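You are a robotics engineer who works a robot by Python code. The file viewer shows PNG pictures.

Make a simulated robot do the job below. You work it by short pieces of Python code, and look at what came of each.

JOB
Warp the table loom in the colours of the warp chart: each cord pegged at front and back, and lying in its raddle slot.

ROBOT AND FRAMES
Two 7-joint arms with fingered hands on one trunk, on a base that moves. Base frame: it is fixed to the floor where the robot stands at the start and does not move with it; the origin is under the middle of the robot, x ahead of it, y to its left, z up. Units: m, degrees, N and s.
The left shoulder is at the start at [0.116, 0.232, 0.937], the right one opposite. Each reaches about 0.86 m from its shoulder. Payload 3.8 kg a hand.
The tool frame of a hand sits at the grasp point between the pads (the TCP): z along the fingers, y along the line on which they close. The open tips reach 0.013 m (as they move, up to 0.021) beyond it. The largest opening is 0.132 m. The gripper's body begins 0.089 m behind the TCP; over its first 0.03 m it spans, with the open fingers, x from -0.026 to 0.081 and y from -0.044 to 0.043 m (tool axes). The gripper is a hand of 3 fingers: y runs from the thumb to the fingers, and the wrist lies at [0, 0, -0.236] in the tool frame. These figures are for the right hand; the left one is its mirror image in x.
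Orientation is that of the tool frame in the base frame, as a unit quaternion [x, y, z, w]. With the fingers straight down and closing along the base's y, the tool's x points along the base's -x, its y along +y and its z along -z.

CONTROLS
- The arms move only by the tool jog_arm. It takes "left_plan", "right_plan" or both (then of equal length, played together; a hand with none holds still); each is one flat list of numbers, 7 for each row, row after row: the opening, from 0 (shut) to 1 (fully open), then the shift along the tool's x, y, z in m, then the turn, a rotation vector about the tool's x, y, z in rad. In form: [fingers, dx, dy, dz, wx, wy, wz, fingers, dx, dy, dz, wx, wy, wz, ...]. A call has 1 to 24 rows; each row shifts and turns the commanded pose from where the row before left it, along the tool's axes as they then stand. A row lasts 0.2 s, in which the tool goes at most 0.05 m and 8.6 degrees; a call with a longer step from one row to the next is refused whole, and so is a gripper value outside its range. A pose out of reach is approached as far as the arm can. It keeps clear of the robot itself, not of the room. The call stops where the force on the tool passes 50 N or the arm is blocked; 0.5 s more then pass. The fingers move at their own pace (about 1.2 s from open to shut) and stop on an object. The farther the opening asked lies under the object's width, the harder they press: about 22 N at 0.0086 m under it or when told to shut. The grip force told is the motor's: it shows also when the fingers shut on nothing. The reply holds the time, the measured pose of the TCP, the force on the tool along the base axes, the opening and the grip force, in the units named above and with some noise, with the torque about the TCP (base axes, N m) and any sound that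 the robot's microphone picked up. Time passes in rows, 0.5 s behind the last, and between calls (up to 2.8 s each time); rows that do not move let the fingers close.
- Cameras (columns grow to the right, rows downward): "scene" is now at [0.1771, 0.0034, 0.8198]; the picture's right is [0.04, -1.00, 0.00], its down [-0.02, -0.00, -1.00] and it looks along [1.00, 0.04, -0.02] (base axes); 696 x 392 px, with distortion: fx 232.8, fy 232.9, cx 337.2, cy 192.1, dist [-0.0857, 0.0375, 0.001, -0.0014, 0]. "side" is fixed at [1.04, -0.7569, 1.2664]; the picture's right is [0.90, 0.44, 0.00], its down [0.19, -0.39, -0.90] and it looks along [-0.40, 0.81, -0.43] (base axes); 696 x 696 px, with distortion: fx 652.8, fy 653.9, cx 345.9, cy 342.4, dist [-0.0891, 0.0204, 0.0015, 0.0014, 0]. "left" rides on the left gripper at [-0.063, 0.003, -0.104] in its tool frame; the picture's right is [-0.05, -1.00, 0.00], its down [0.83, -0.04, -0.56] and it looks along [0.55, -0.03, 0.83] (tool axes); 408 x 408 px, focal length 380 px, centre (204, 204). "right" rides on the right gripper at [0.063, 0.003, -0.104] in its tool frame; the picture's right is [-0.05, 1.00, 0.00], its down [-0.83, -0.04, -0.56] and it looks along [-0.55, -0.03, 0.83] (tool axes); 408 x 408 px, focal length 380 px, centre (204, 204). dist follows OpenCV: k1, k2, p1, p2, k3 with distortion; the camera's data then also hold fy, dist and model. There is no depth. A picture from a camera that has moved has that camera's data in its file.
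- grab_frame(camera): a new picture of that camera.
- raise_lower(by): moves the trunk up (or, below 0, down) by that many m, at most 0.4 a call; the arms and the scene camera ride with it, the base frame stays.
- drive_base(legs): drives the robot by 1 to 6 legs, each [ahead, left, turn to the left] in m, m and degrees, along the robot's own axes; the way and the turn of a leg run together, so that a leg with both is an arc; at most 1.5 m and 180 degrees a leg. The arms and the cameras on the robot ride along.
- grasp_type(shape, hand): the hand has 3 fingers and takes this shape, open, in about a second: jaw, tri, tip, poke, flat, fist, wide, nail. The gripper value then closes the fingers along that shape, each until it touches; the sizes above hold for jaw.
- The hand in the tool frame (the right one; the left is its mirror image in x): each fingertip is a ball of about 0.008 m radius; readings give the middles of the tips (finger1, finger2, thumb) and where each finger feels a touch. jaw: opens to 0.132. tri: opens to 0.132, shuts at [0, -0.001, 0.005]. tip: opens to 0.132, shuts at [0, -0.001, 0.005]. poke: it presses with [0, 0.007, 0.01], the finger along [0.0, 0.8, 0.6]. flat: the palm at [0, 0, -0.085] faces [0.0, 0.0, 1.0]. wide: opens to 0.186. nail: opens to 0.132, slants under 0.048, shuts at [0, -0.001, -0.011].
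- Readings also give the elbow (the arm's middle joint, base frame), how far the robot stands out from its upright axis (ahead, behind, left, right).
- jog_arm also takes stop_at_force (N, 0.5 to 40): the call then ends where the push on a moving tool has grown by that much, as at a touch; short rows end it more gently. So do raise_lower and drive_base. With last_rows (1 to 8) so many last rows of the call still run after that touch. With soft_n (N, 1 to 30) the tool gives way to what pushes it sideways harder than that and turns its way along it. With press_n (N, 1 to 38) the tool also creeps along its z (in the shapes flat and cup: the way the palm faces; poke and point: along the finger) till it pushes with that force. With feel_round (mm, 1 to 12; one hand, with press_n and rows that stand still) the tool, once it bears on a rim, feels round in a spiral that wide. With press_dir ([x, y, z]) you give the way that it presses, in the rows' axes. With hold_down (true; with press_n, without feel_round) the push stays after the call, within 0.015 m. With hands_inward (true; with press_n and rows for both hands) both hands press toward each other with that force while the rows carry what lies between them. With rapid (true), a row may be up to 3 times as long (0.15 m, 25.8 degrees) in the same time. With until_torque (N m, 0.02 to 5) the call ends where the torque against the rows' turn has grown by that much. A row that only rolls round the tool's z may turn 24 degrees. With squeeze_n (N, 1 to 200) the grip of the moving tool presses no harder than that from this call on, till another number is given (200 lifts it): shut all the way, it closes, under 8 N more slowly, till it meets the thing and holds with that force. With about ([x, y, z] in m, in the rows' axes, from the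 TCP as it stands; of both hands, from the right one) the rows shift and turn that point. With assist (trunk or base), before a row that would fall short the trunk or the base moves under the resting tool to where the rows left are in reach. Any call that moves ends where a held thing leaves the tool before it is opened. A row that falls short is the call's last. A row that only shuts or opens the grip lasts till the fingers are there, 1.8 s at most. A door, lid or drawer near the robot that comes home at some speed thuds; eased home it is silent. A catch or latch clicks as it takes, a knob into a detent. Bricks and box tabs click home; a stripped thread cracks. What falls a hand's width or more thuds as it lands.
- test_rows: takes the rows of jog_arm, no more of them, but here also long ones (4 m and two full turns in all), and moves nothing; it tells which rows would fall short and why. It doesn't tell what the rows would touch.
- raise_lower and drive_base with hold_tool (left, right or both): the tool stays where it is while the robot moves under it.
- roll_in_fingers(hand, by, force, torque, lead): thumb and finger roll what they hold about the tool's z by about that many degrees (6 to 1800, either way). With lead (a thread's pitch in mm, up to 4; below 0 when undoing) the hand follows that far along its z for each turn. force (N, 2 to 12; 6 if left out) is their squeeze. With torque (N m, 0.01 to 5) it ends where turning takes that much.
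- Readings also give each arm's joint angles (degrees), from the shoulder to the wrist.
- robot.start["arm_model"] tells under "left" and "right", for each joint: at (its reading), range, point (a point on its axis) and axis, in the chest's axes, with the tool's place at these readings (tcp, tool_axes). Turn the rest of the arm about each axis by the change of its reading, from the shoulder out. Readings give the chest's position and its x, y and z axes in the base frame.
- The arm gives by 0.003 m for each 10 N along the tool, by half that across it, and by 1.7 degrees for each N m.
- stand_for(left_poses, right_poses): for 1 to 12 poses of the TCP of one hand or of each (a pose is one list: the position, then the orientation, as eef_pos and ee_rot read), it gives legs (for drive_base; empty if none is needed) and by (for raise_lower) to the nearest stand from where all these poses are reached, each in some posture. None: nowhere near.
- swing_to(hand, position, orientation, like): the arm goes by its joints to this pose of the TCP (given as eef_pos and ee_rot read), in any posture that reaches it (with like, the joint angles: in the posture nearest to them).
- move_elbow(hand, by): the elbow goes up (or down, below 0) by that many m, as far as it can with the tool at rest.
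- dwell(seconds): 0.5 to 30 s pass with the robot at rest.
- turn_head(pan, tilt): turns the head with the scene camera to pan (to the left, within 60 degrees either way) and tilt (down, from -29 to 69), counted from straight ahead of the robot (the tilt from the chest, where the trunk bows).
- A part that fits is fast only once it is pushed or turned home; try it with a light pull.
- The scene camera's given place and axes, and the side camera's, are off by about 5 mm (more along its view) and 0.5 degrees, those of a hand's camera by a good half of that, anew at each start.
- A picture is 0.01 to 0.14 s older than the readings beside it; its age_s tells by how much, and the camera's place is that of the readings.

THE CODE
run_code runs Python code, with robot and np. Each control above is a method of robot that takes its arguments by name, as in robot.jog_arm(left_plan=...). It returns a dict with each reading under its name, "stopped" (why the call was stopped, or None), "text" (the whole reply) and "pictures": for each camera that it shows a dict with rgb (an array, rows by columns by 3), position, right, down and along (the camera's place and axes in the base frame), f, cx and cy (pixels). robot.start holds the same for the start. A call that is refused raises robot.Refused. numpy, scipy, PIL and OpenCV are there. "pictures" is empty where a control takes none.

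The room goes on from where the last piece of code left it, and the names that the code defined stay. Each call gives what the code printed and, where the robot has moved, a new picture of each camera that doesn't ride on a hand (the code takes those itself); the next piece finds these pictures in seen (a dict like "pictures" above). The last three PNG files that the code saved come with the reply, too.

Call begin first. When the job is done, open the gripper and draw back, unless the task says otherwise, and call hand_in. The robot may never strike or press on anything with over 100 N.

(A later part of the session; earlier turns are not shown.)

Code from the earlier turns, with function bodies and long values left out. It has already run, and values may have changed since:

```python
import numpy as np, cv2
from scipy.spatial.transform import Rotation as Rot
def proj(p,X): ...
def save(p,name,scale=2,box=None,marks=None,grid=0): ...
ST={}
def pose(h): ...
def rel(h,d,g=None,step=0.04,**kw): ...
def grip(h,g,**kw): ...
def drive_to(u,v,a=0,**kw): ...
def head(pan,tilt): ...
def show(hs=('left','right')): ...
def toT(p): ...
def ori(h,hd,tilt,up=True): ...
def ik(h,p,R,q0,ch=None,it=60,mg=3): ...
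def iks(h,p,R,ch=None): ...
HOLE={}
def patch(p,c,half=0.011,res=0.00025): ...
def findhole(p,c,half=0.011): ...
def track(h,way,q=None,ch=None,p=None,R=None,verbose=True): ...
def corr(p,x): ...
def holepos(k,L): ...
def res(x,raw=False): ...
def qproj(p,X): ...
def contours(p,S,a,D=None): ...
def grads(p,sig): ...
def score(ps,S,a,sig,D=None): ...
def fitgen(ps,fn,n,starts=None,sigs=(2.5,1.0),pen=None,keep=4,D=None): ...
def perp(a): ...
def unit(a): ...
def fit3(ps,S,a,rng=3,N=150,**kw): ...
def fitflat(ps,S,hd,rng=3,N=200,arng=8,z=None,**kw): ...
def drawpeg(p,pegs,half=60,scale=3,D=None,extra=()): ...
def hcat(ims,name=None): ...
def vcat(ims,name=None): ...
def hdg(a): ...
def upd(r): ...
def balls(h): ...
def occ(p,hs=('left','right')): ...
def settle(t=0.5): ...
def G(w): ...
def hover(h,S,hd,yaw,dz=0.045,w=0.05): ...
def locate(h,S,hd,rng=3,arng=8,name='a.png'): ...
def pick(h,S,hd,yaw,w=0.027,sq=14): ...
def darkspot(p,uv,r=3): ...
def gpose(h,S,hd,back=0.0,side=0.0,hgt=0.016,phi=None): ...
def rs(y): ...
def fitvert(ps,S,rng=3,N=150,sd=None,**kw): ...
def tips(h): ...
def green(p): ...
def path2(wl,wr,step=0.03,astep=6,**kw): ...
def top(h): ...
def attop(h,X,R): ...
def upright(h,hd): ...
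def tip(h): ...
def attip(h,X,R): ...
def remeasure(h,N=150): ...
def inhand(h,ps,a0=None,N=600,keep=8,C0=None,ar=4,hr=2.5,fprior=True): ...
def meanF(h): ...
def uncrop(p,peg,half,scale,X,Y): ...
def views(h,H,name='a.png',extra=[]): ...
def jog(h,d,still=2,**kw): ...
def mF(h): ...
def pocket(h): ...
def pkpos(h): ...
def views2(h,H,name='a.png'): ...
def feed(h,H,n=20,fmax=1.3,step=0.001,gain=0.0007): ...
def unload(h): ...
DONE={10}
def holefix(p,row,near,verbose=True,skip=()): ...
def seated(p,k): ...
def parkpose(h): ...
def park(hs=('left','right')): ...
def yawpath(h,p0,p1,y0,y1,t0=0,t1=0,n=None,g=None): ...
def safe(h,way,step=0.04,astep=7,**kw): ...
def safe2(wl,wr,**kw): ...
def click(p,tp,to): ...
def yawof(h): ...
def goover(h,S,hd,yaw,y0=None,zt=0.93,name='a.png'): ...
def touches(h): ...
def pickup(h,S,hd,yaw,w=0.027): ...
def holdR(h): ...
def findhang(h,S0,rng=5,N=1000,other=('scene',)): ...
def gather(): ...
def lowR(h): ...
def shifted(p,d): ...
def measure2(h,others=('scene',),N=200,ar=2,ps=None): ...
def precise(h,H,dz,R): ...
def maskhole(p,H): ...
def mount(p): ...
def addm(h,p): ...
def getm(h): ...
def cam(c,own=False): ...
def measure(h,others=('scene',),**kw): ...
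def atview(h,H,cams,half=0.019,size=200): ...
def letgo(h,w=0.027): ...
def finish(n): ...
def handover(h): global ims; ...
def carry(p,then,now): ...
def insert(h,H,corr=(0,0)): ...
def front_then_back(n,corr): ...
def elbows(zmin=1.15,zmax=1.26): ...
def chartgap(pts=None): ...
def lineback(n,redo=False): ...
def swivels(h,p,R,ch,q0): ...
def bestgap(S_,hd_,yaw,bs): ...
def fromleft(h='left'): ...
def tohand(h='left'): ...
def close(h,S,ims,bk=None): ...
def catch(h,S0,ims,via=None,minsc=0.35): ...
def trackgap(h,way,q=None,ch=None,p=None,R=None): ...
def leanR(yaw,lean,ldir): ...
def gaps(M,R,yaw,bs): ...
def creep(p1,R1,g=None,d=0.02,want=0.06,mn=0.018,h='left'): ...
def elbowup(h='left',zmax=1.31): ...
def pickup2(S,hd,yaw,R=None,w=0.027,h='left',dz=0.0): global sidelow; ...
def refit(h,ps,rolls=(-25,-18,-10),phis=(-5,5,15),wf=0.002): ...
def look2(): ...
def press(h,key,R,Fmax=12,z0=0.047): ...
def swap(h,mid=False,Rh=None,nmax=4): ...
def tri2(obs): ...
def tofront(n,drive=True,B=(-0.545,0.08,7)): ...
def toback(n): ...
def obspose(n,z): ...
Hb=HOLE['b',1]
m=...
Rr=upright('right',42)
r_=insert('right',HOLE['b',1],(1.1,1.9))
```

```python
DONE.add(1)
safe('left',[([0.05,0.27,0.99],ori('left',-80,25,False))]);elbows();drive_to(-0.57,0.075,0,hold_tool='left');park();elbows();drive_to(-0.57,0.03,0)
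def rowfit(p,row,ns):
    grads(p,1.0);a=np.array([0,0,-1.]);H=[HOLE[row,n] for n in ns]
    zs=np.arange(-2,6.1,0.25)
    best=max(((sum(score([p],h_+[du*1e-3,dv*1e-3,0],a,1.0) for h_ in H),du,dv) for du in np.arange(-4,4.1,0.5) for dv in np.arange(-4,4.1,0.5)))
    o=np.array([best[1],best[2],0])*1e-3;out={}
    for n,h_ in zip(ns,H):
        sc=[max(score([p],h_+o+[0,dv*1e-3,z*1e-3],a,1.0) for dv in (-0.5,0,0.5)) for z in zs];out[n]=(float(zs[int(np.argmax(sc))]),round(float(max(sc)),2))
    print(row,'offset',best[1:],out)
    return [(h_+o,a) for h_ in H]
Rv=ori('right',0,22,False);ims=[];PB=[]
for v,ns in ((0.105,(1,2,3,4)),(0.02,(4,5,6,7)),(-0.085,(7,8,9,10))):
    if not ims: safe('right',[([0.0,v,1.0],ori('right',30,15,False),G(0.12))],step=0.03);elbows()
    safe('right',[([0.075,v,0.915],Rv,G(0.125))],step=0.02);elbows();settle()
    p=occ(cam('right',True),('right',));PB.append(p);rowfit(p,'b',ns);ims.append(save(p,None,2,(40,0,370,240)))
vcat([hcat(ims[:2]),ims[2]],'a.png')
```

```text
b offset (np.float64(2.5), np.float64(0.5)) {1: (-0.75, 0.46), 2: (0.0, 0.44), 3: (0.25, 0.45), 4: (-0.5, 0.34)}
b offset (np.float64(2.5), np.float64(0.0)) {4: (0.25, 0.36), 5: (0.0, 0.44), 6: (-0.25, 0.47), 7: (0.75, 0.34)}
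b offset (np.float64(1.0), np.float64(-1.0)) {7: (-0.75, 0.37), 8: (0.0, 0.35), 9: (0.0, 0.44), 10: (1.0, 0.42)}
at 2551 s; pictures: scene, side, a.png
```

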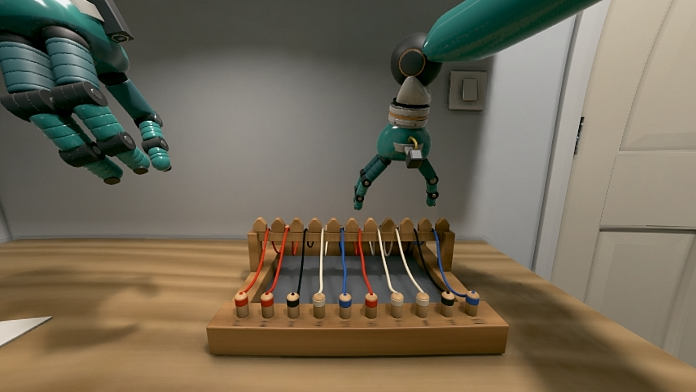

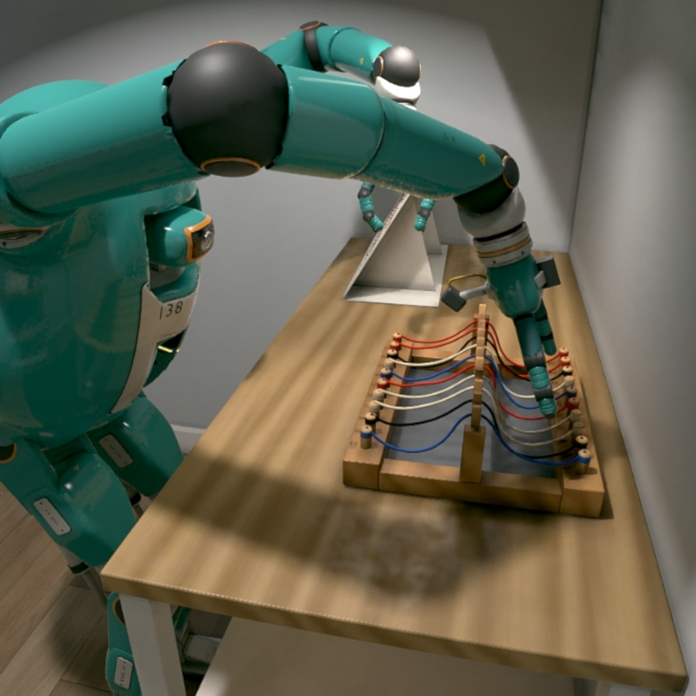

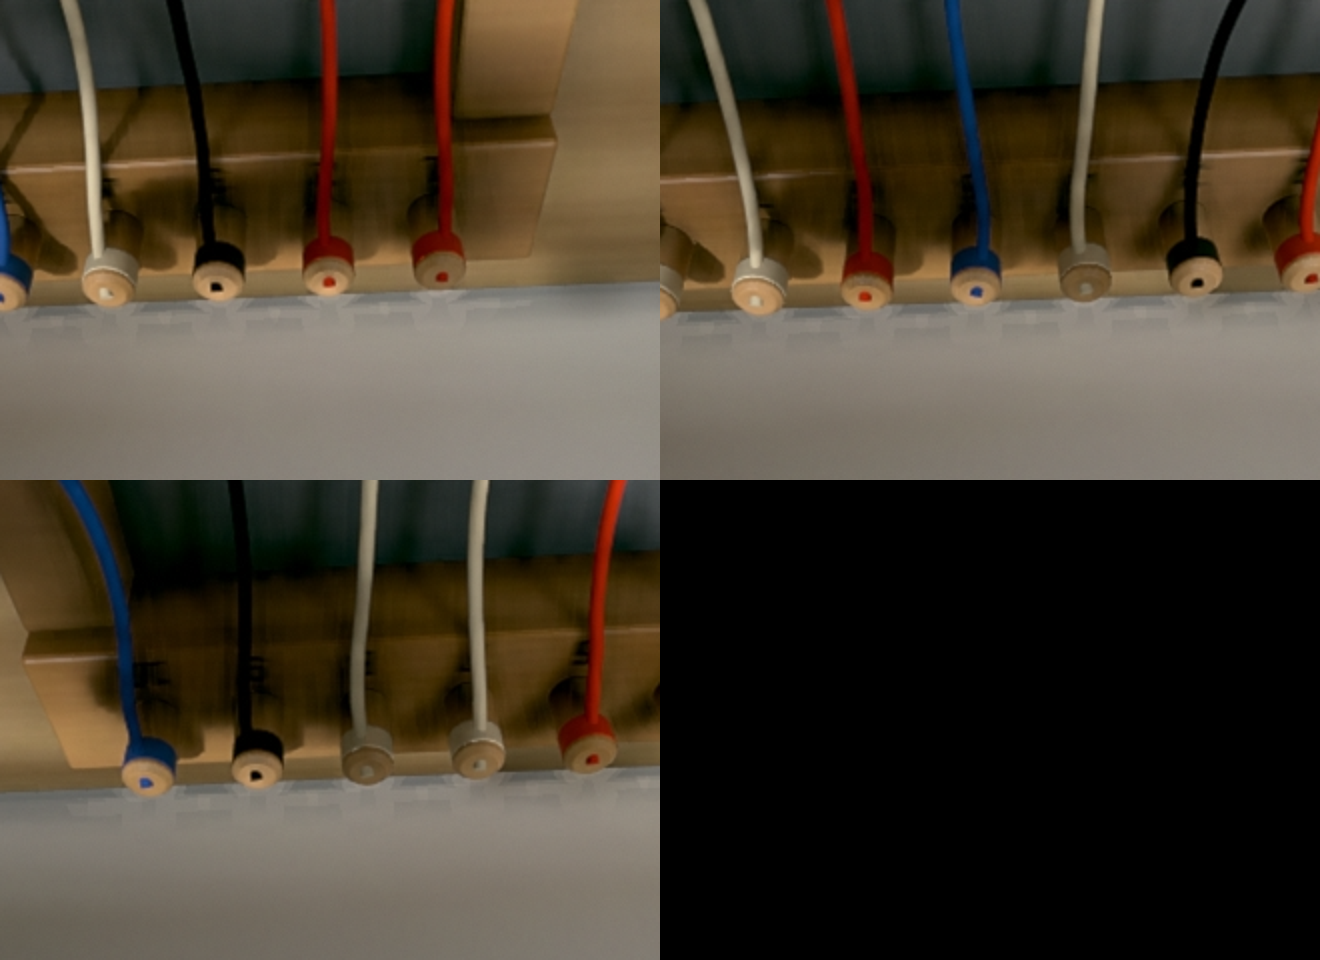

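```python
safe('right',[([0.03,-0.10,1.0],ori('right',30,15,False),G(0.05))],step=0.03);park();elbows();drive_to(-0.74,0.03,0)
Rv=ori('right',0,38,False);ims=[];PF=[]
safe('right',[([-0.22,-0.10,0.93],ori('right',20,30,False),G(0.125))],step=0.03);elbows()
for v,ns in ((-0.085,(7,8,9,10)),(0.005,(4,5,6,7)),(0.095,(1,2,3,4))):
    if v>0.05: drive_to(-0.74,0.12,0,hold_tool='left')
    safe('right',[([-0.165,v,0.87],Rv,G(0.125))],step=0.02);settle()
    p=occ(cam('right',True),('right',));PF.append(p);rowfit(p,'f',ns);ims.append(save(p,None,2,(30,30,380,300)).rotate(180))
vcat([hcat(ims[::-1][:2]),ims[0]],'a.png');show();print(chartgap())
```

```text
f offset (np.float64(1.0), np.float64(-1.0)) {7: (0.25, 0.35), 8: (0.0, 0.4), 9: (0.25, 0.45), 10: (0.25, 0.42)}
f offset (np.float64(-0.5), np.float64(-1.0)) {4: (0.25, 0.42), 5: (0.0, 0.46), 6: (0.25, 0.5), 7: (0.25, 0.35)}
f offset (np.float64(-1.0), np.float64(0.5)) {1: (-0.25, 0.44), 2: (-0.25, 0.49), 3: (-0.5, 0.48), 4: (-0.25, 0.43)}
left p [-0.3076  0.2186  0.9991] x [ 0.24 -0.91  0.34] z [ 0.08 -0.33 -0.94] w 0.0508 gf 0.2 F [ 0.7  0.1 -0.1] q [131.9, 75.2, -96.8, 121.1, -66.1, 59.2, 82.7] elb [-0.46  0.56  1.27]
right p [-0.1631  0.0954  0.8675] x [-0.79 -0.   -0.61] z [ 0.61  0.   -0.79] w 0.1265 gf 0.0 F [0.8 0.6 0.7] q [110.7, 41.6, -92.3, 104.8, 51.0, -73.3, 8.2] elb [-0.36 -0.18  1.15]
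base [-0.743  0.12  -0.1  ] trunk [-0.416, 0.065] t 2566.2
0.246
at 2566 s; pictures: scene, side, a.png
```

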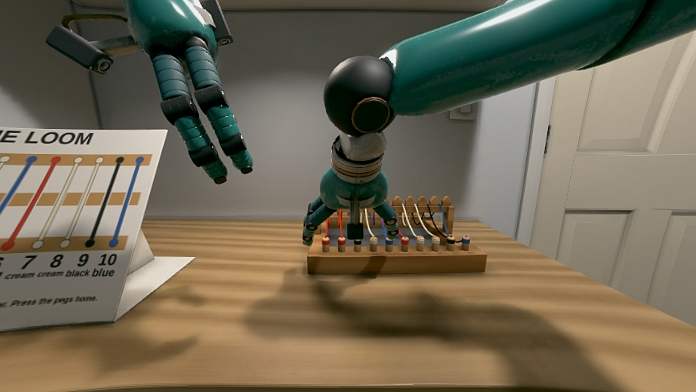

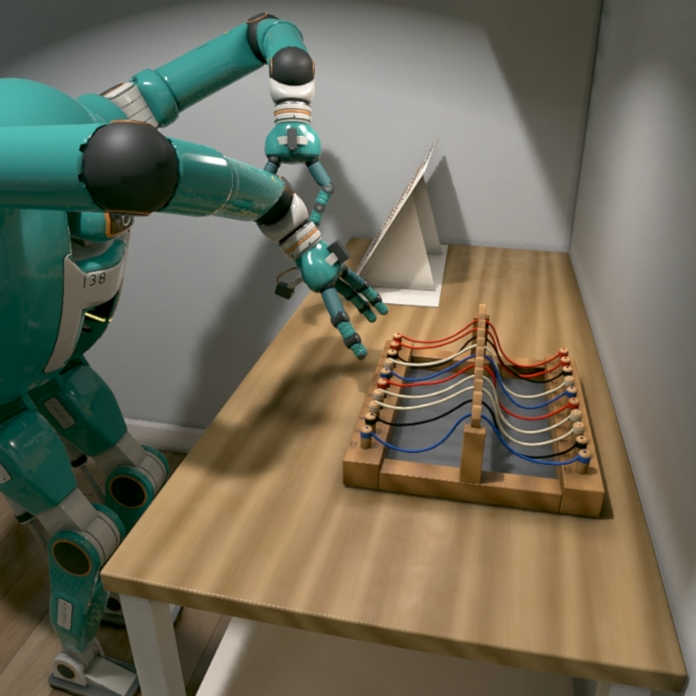

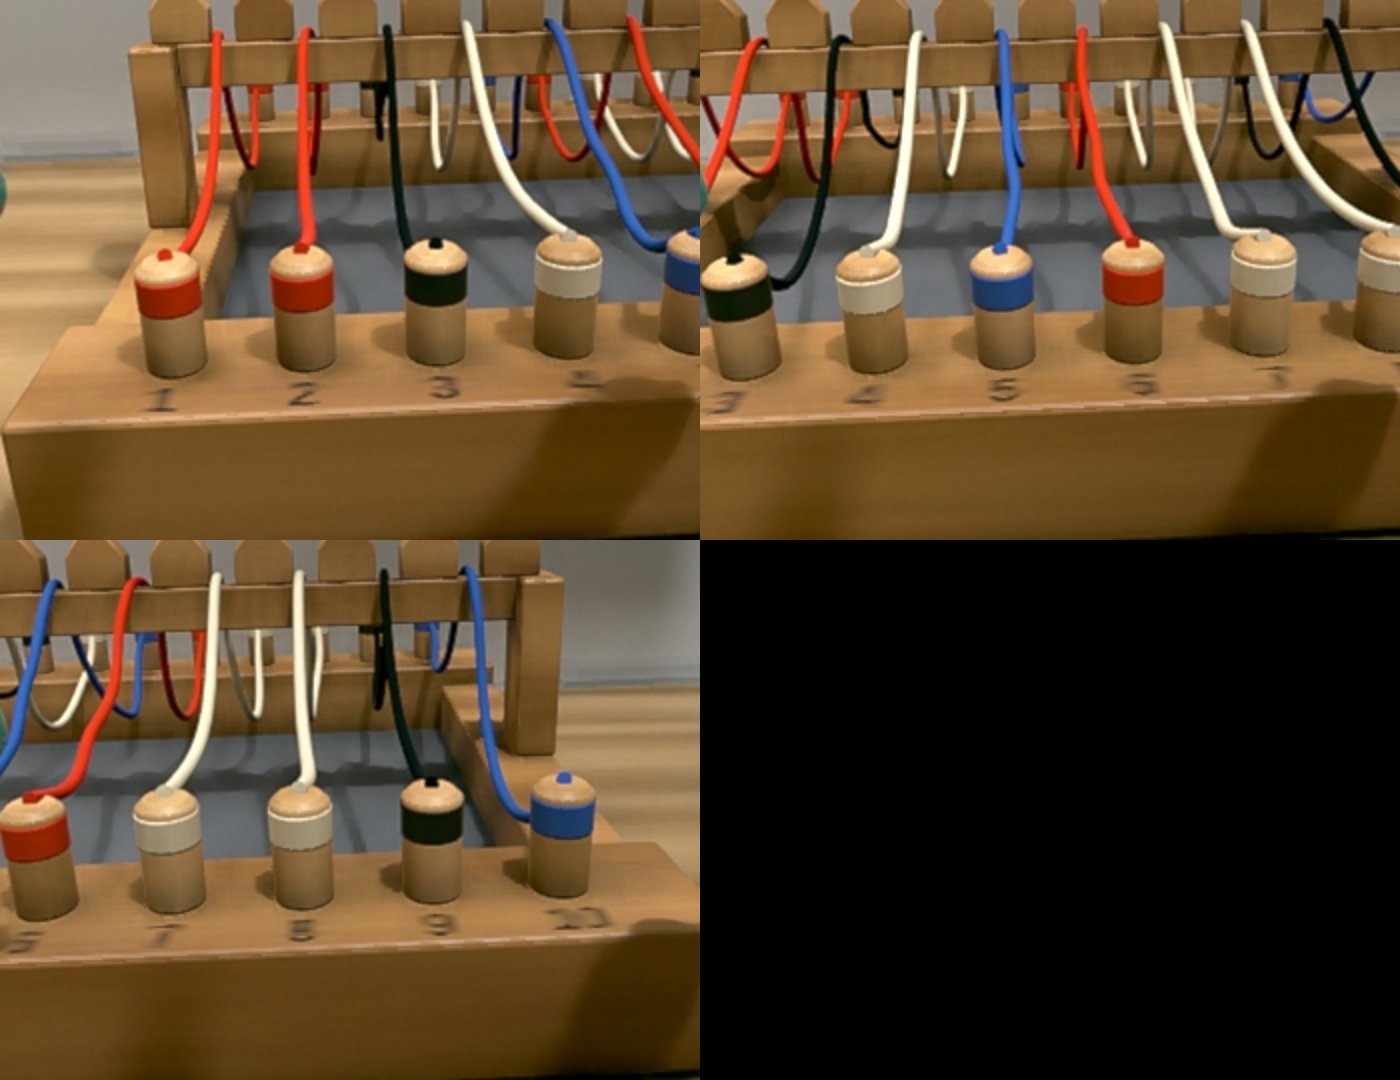

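```python
safe('right',[([-0.24,0.03,0.95],ori('right',30,30,False),G(0.05))],step=0.03);park(('right',));elbows()
drive_to(-0.74,0.02,0);park();elbows();drive_to(-0.55,0.02,0)
Rp=Rot.from_rotvec([0,-np.radians(9),0]).as_matrix()@ori('right',90,0,False)
safe('right',[([0.05,-0.13,0.98],Rp,G(0.01))],step=0.03);grip('right',0.0,squeeze_n=8);settle();tips('right');elbows()
def press(h,key,R,Fmax=10.5,z0=0.044):
    H=HOLE[key];ft=np.array(ST[h+'_fingertips']);c=np.array([ft[2,0],(ft[2,1]*2+ft[0,1]+ft[1,1])/4,0])
    X=H+[0,0,z0]-R@c
    safe(h,[(X+[0,0,0.012],R),(X,R)],step=0.012);jog(h,[0,0,0],4)
    F0=mF(h);log=[]
    for i in range(30):
        r=jog(h,[0,0,-0.001],4);F=mF(h)-F0;z=(pose(h)[0][2]-H[2])*1000
        if F[2]>0.6 or log: log.append('%.1f:%.1f'%(z,F[2]))
        if F[2]>Fmax or np.hypot(*F[:2])>5 or z<31: break
    print(key,' '.join(log),'lat',F[:2].round(1));jog(h,[0,0,0.022],1)
for n in (10,9,8,7):
    press('right',('b',n),Rp)
show('right')
```

```text
tips [[0.0122, 0.0028, 0.0038], [-0.0125, 0.0018, 0.005], [-0.0005, -0.0052, 0.0025]] w 0.0002 gf 7.5 []
('b', 10) 39.1:1.0 38.7:1.5 37.3:2.9 37.0:4.2 37.3:4.8 37.0:4.7 37.0:6.8 36.9:8.2 36.7:9.5 36.7:9.8 36.6:11.6 lat [0.6 0.5]
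('b', 9) 37.3:1.3 36.8:1.9 36.4:3.5 37.3:5.4 36.9:5.3 37.0:6.8 36.9:8.9 36.9:10.8 lat [-0.6 -0.2]
('b', 8) 38.9:1.0 38.5:3.5 37.1:3.5 37.7:4.8 37.6:5.6 37.4:6.6 35.4:8.7 35.2:9.6 35.1:10.1 35.0:11.8 lat [-0.2 -1.1]
('b', 7) 38.9:0.6 38.4:1.2 38.4:2.6 38.4:4.0 38.4:5.3 38.3:7.1 38.2:8.9 38.0:10.0 37.9:12.1 lat [-1.3 -1. ]
right p [ 0.1251 -0.041   0.8745] x [ 0. -1.  0.] z [ 0.15 -0.   -0.99] w 0.0002 gf 8.1 F [ 0.9 -0.1 -0.4] q [113.1, 28.2, -90.5, 45.8, 98.3, -74.6, -138.8] elb [-0.16 -0.21  1.15]
base [-0.552  0.02  -0.3  ] trunk [-0.417, 0.065] t 2666.0
at 2666 s; pictures: scene, side
```

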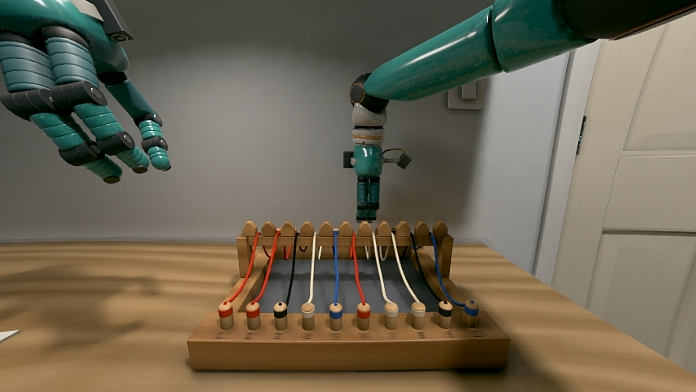

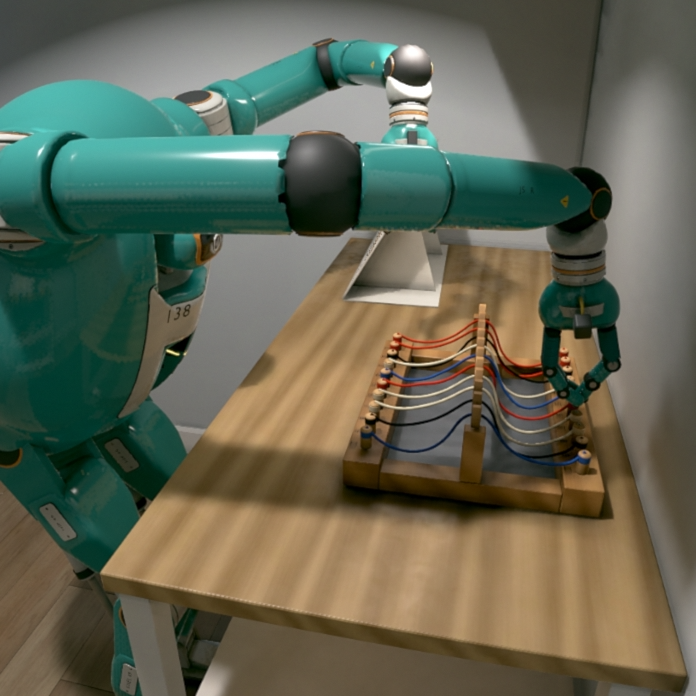

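```python
rel('right',[-0.01,0,0.03]);drive_to(-0.552,0.07,8,hold_tool='both');elbows();print(chartgap())
for n in (6,5,4,2,1):
    if n==2: safe('right',[(HOLE['b',3]+[0,0,0.06],Rp)],step=0.015)
    press('right',('b',n),Rp)
show()
```

```text
0.143
('b', 6) 38.4:1.3 38.2:3.9 38.0:3.7 37.9:5.3 37.8:7.1 37.7:8.9 37.9:10.3 37.9:11.4 lat [ 0.  -2.1]
('b', 5) 39.2:1.0 38.8:2.1 37.0:3.7 37.0:4.6 36.7:5.8 36.5:7.2 37.4:8.9 37.2:10.3 37.2:10.0 37.1:11.9 lat [ 1.  -1.2]
('b', 4) 39.1:2.1 38.9:4.1 38.8:4.0 37.6:5.3 37.5:7.3 37.2:8.4 37.2:9.0 37.0:12.2 lat [ 1.  -0.5]
('b', 2) 39.2:1.5 39.4:3.7 39.1:4.0 38.9:5.7 38.4:7.3 38.3:8.7 38.0:10.5 38.0:11.8 lat [0.6 0.9]
('b', 1) 39.4:1.2 39.2:3.7 39.2:4.2 38.9:5.1 38.3:7.0 38.2:8.9 38.1:10.3 38.0:12.0 lat [ 0.4 -0.3]
left p [-0.1212  0.2085  1.0016] x [ 0.24 -0.91  0.34] z [ 0.09 -0.33 -0.94] w 0.0505 gf 0.2 F [ 0.   0.  -0.5] q [112.7, 68.5, -74.7, 114.7, -70.9, 70.4, 77.4] elb [-0.3   0.54  1.22]
right p [0.1239 0.1369 0.8738] x [ 0. -1.  0.] z [ 0.16 -0.   -0.99] w 0.0002 gf 8.1 F [-0.8 -0.4  0.2] q [112.1, 18.7, -89.2, 33.2, 97.0, -76.6, -133.8] elb [-0.14 -0.05  1.14]
base [-0.553  0.073  8.1  ] trunk [-0.423, 0.058] t 2773.0
at 2773 s; pictures: scene, side
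```

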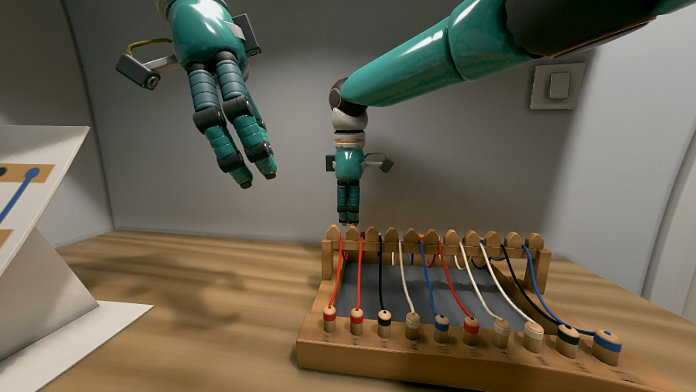

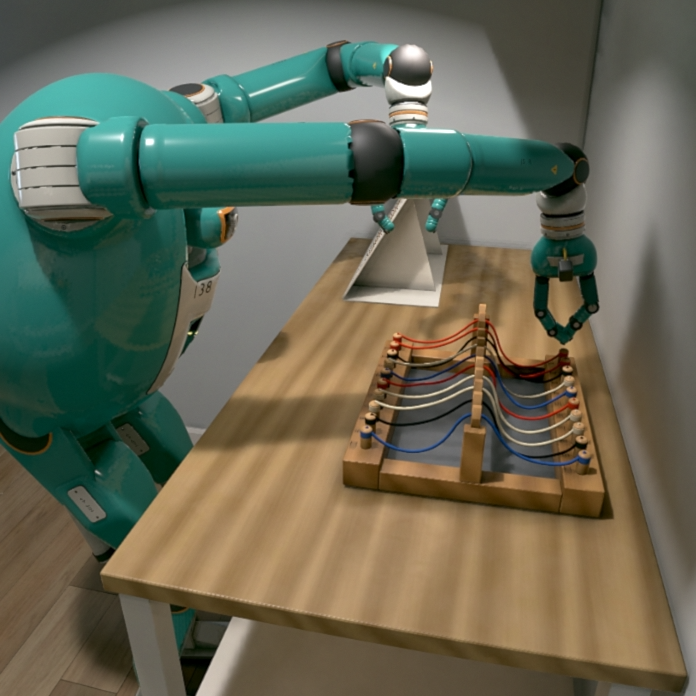

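```python
safe('right',[([0.10,0.11,0.93],Rp),([0.02,0.0,1.0],ori('right',75,10,False),G(0.05))],step=0.03);elbows()
drive_to(-0.60,0.03,0,hold_tool='both');park(('left',));elbows()
safe('right',[([-0.06,0.0,1.06],ori('right',40,0,False),G(0.13)),([-0.13,0.0,1.07],ori('right',0,-8,False),G(0.13))],step=0.03);elbows();settle()
ptop=cam('right',True)
safe('right',[([-0.15,-0.10,1.03],ori('right',50,15,False),G(0.13))],step=0.03)
drive_to(-0.85,0.03,0);path2([(*parkpose('left'),1.0)],[(*parkpose('right'),1.0)],step=0.04,astep=7);elbows()
head(45,12);settle();pch=cam('scene');head(0,12);settle(2)
hcat([save(ptop,None,2).rotate(180),save(pch,None,3,(200,110,500,382))],'a.png');show()
```

```text
left p [-0.4185  0.2206  0.9997] x [ 0.25 -0.91  0.34] z [ 0.09 -0.33 -0.94] w 0.1318 gf 0.0 F [-0.3  0.8  0.5] q [111.1, 89.8, -76.6, 122.5, -67.0, 69.3, 71.6] elb [-0.62  0.54  1.22]
right p [-0.4213 -0.1581  0.9986] x [-0.25 -0.91 -0.34] z [ 0.09  0.33 -0.94] w 0.1308 gf 0.1 F [-0.1 -1.  -0.4] q [91.1, 85.4, -51.6, 122.2, 108.6, -78.0, -104.3] elb [-0.61 -0.48  1.18]
base [-0.849  0.032  0.   ] trunk [-0.42, 0.062] t 2798.6
at 2799 s; pictures: scene, side, a.png
```

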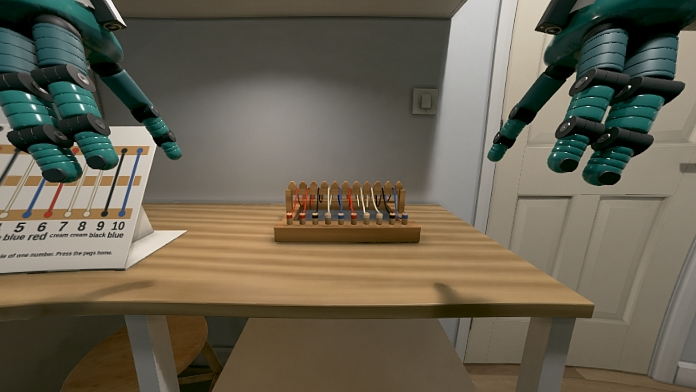

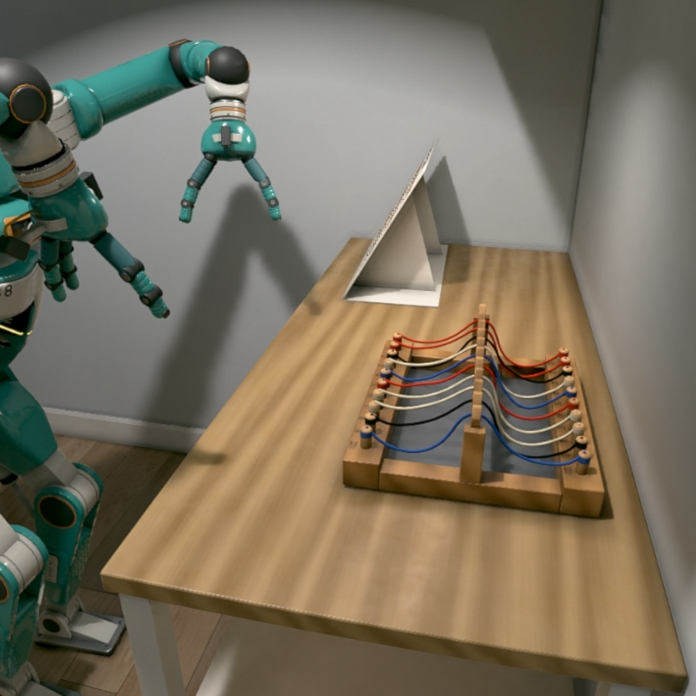

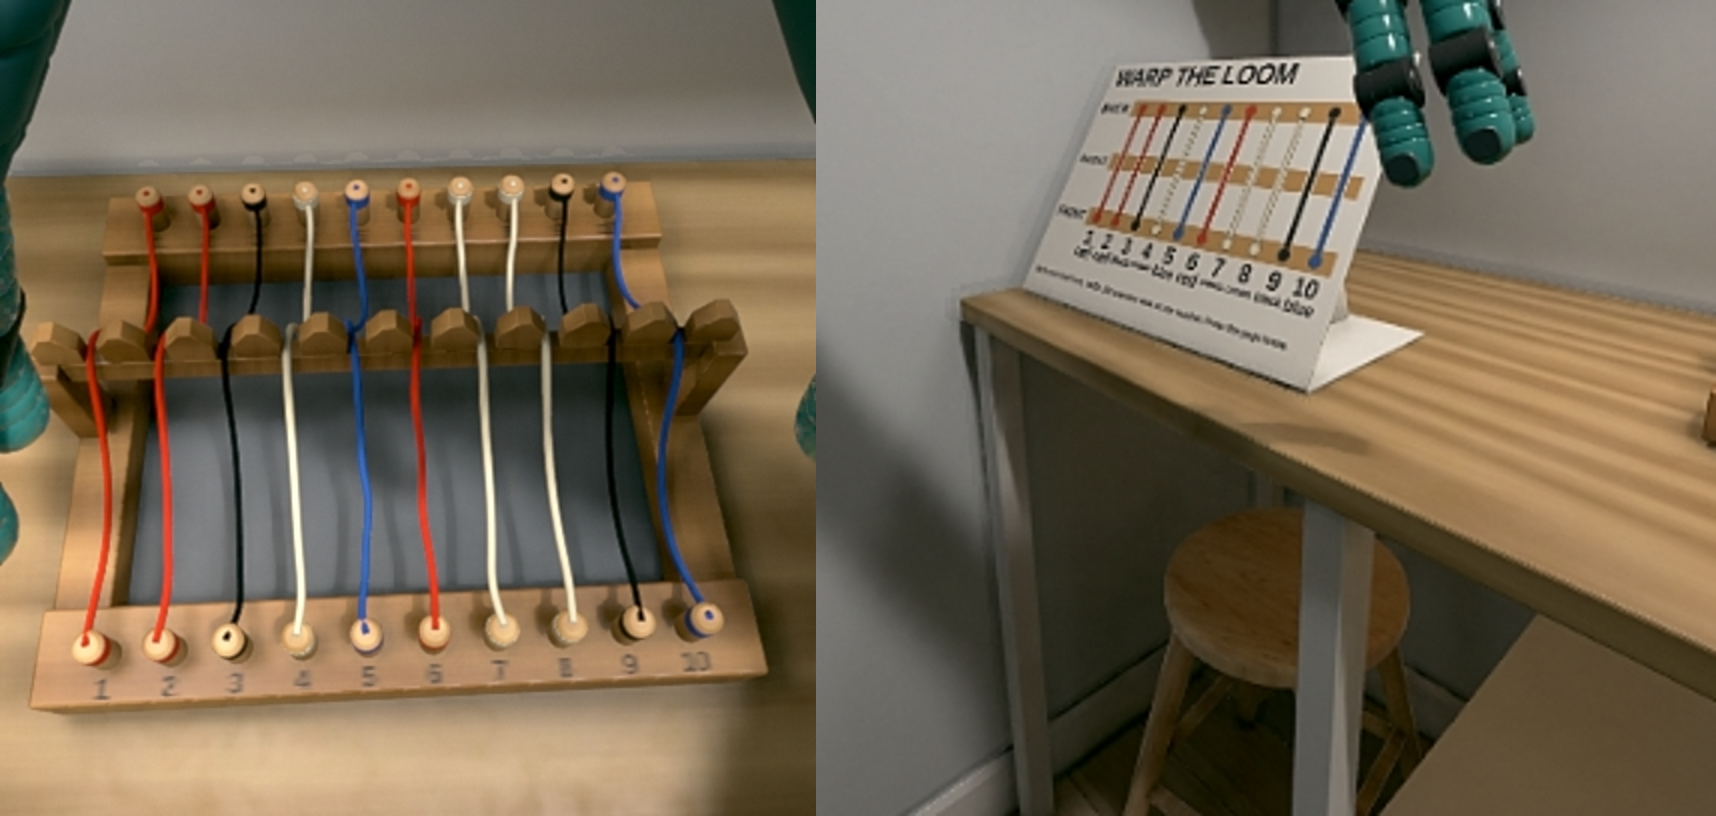

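Request:
hand_in()

```text
Handed in.
```

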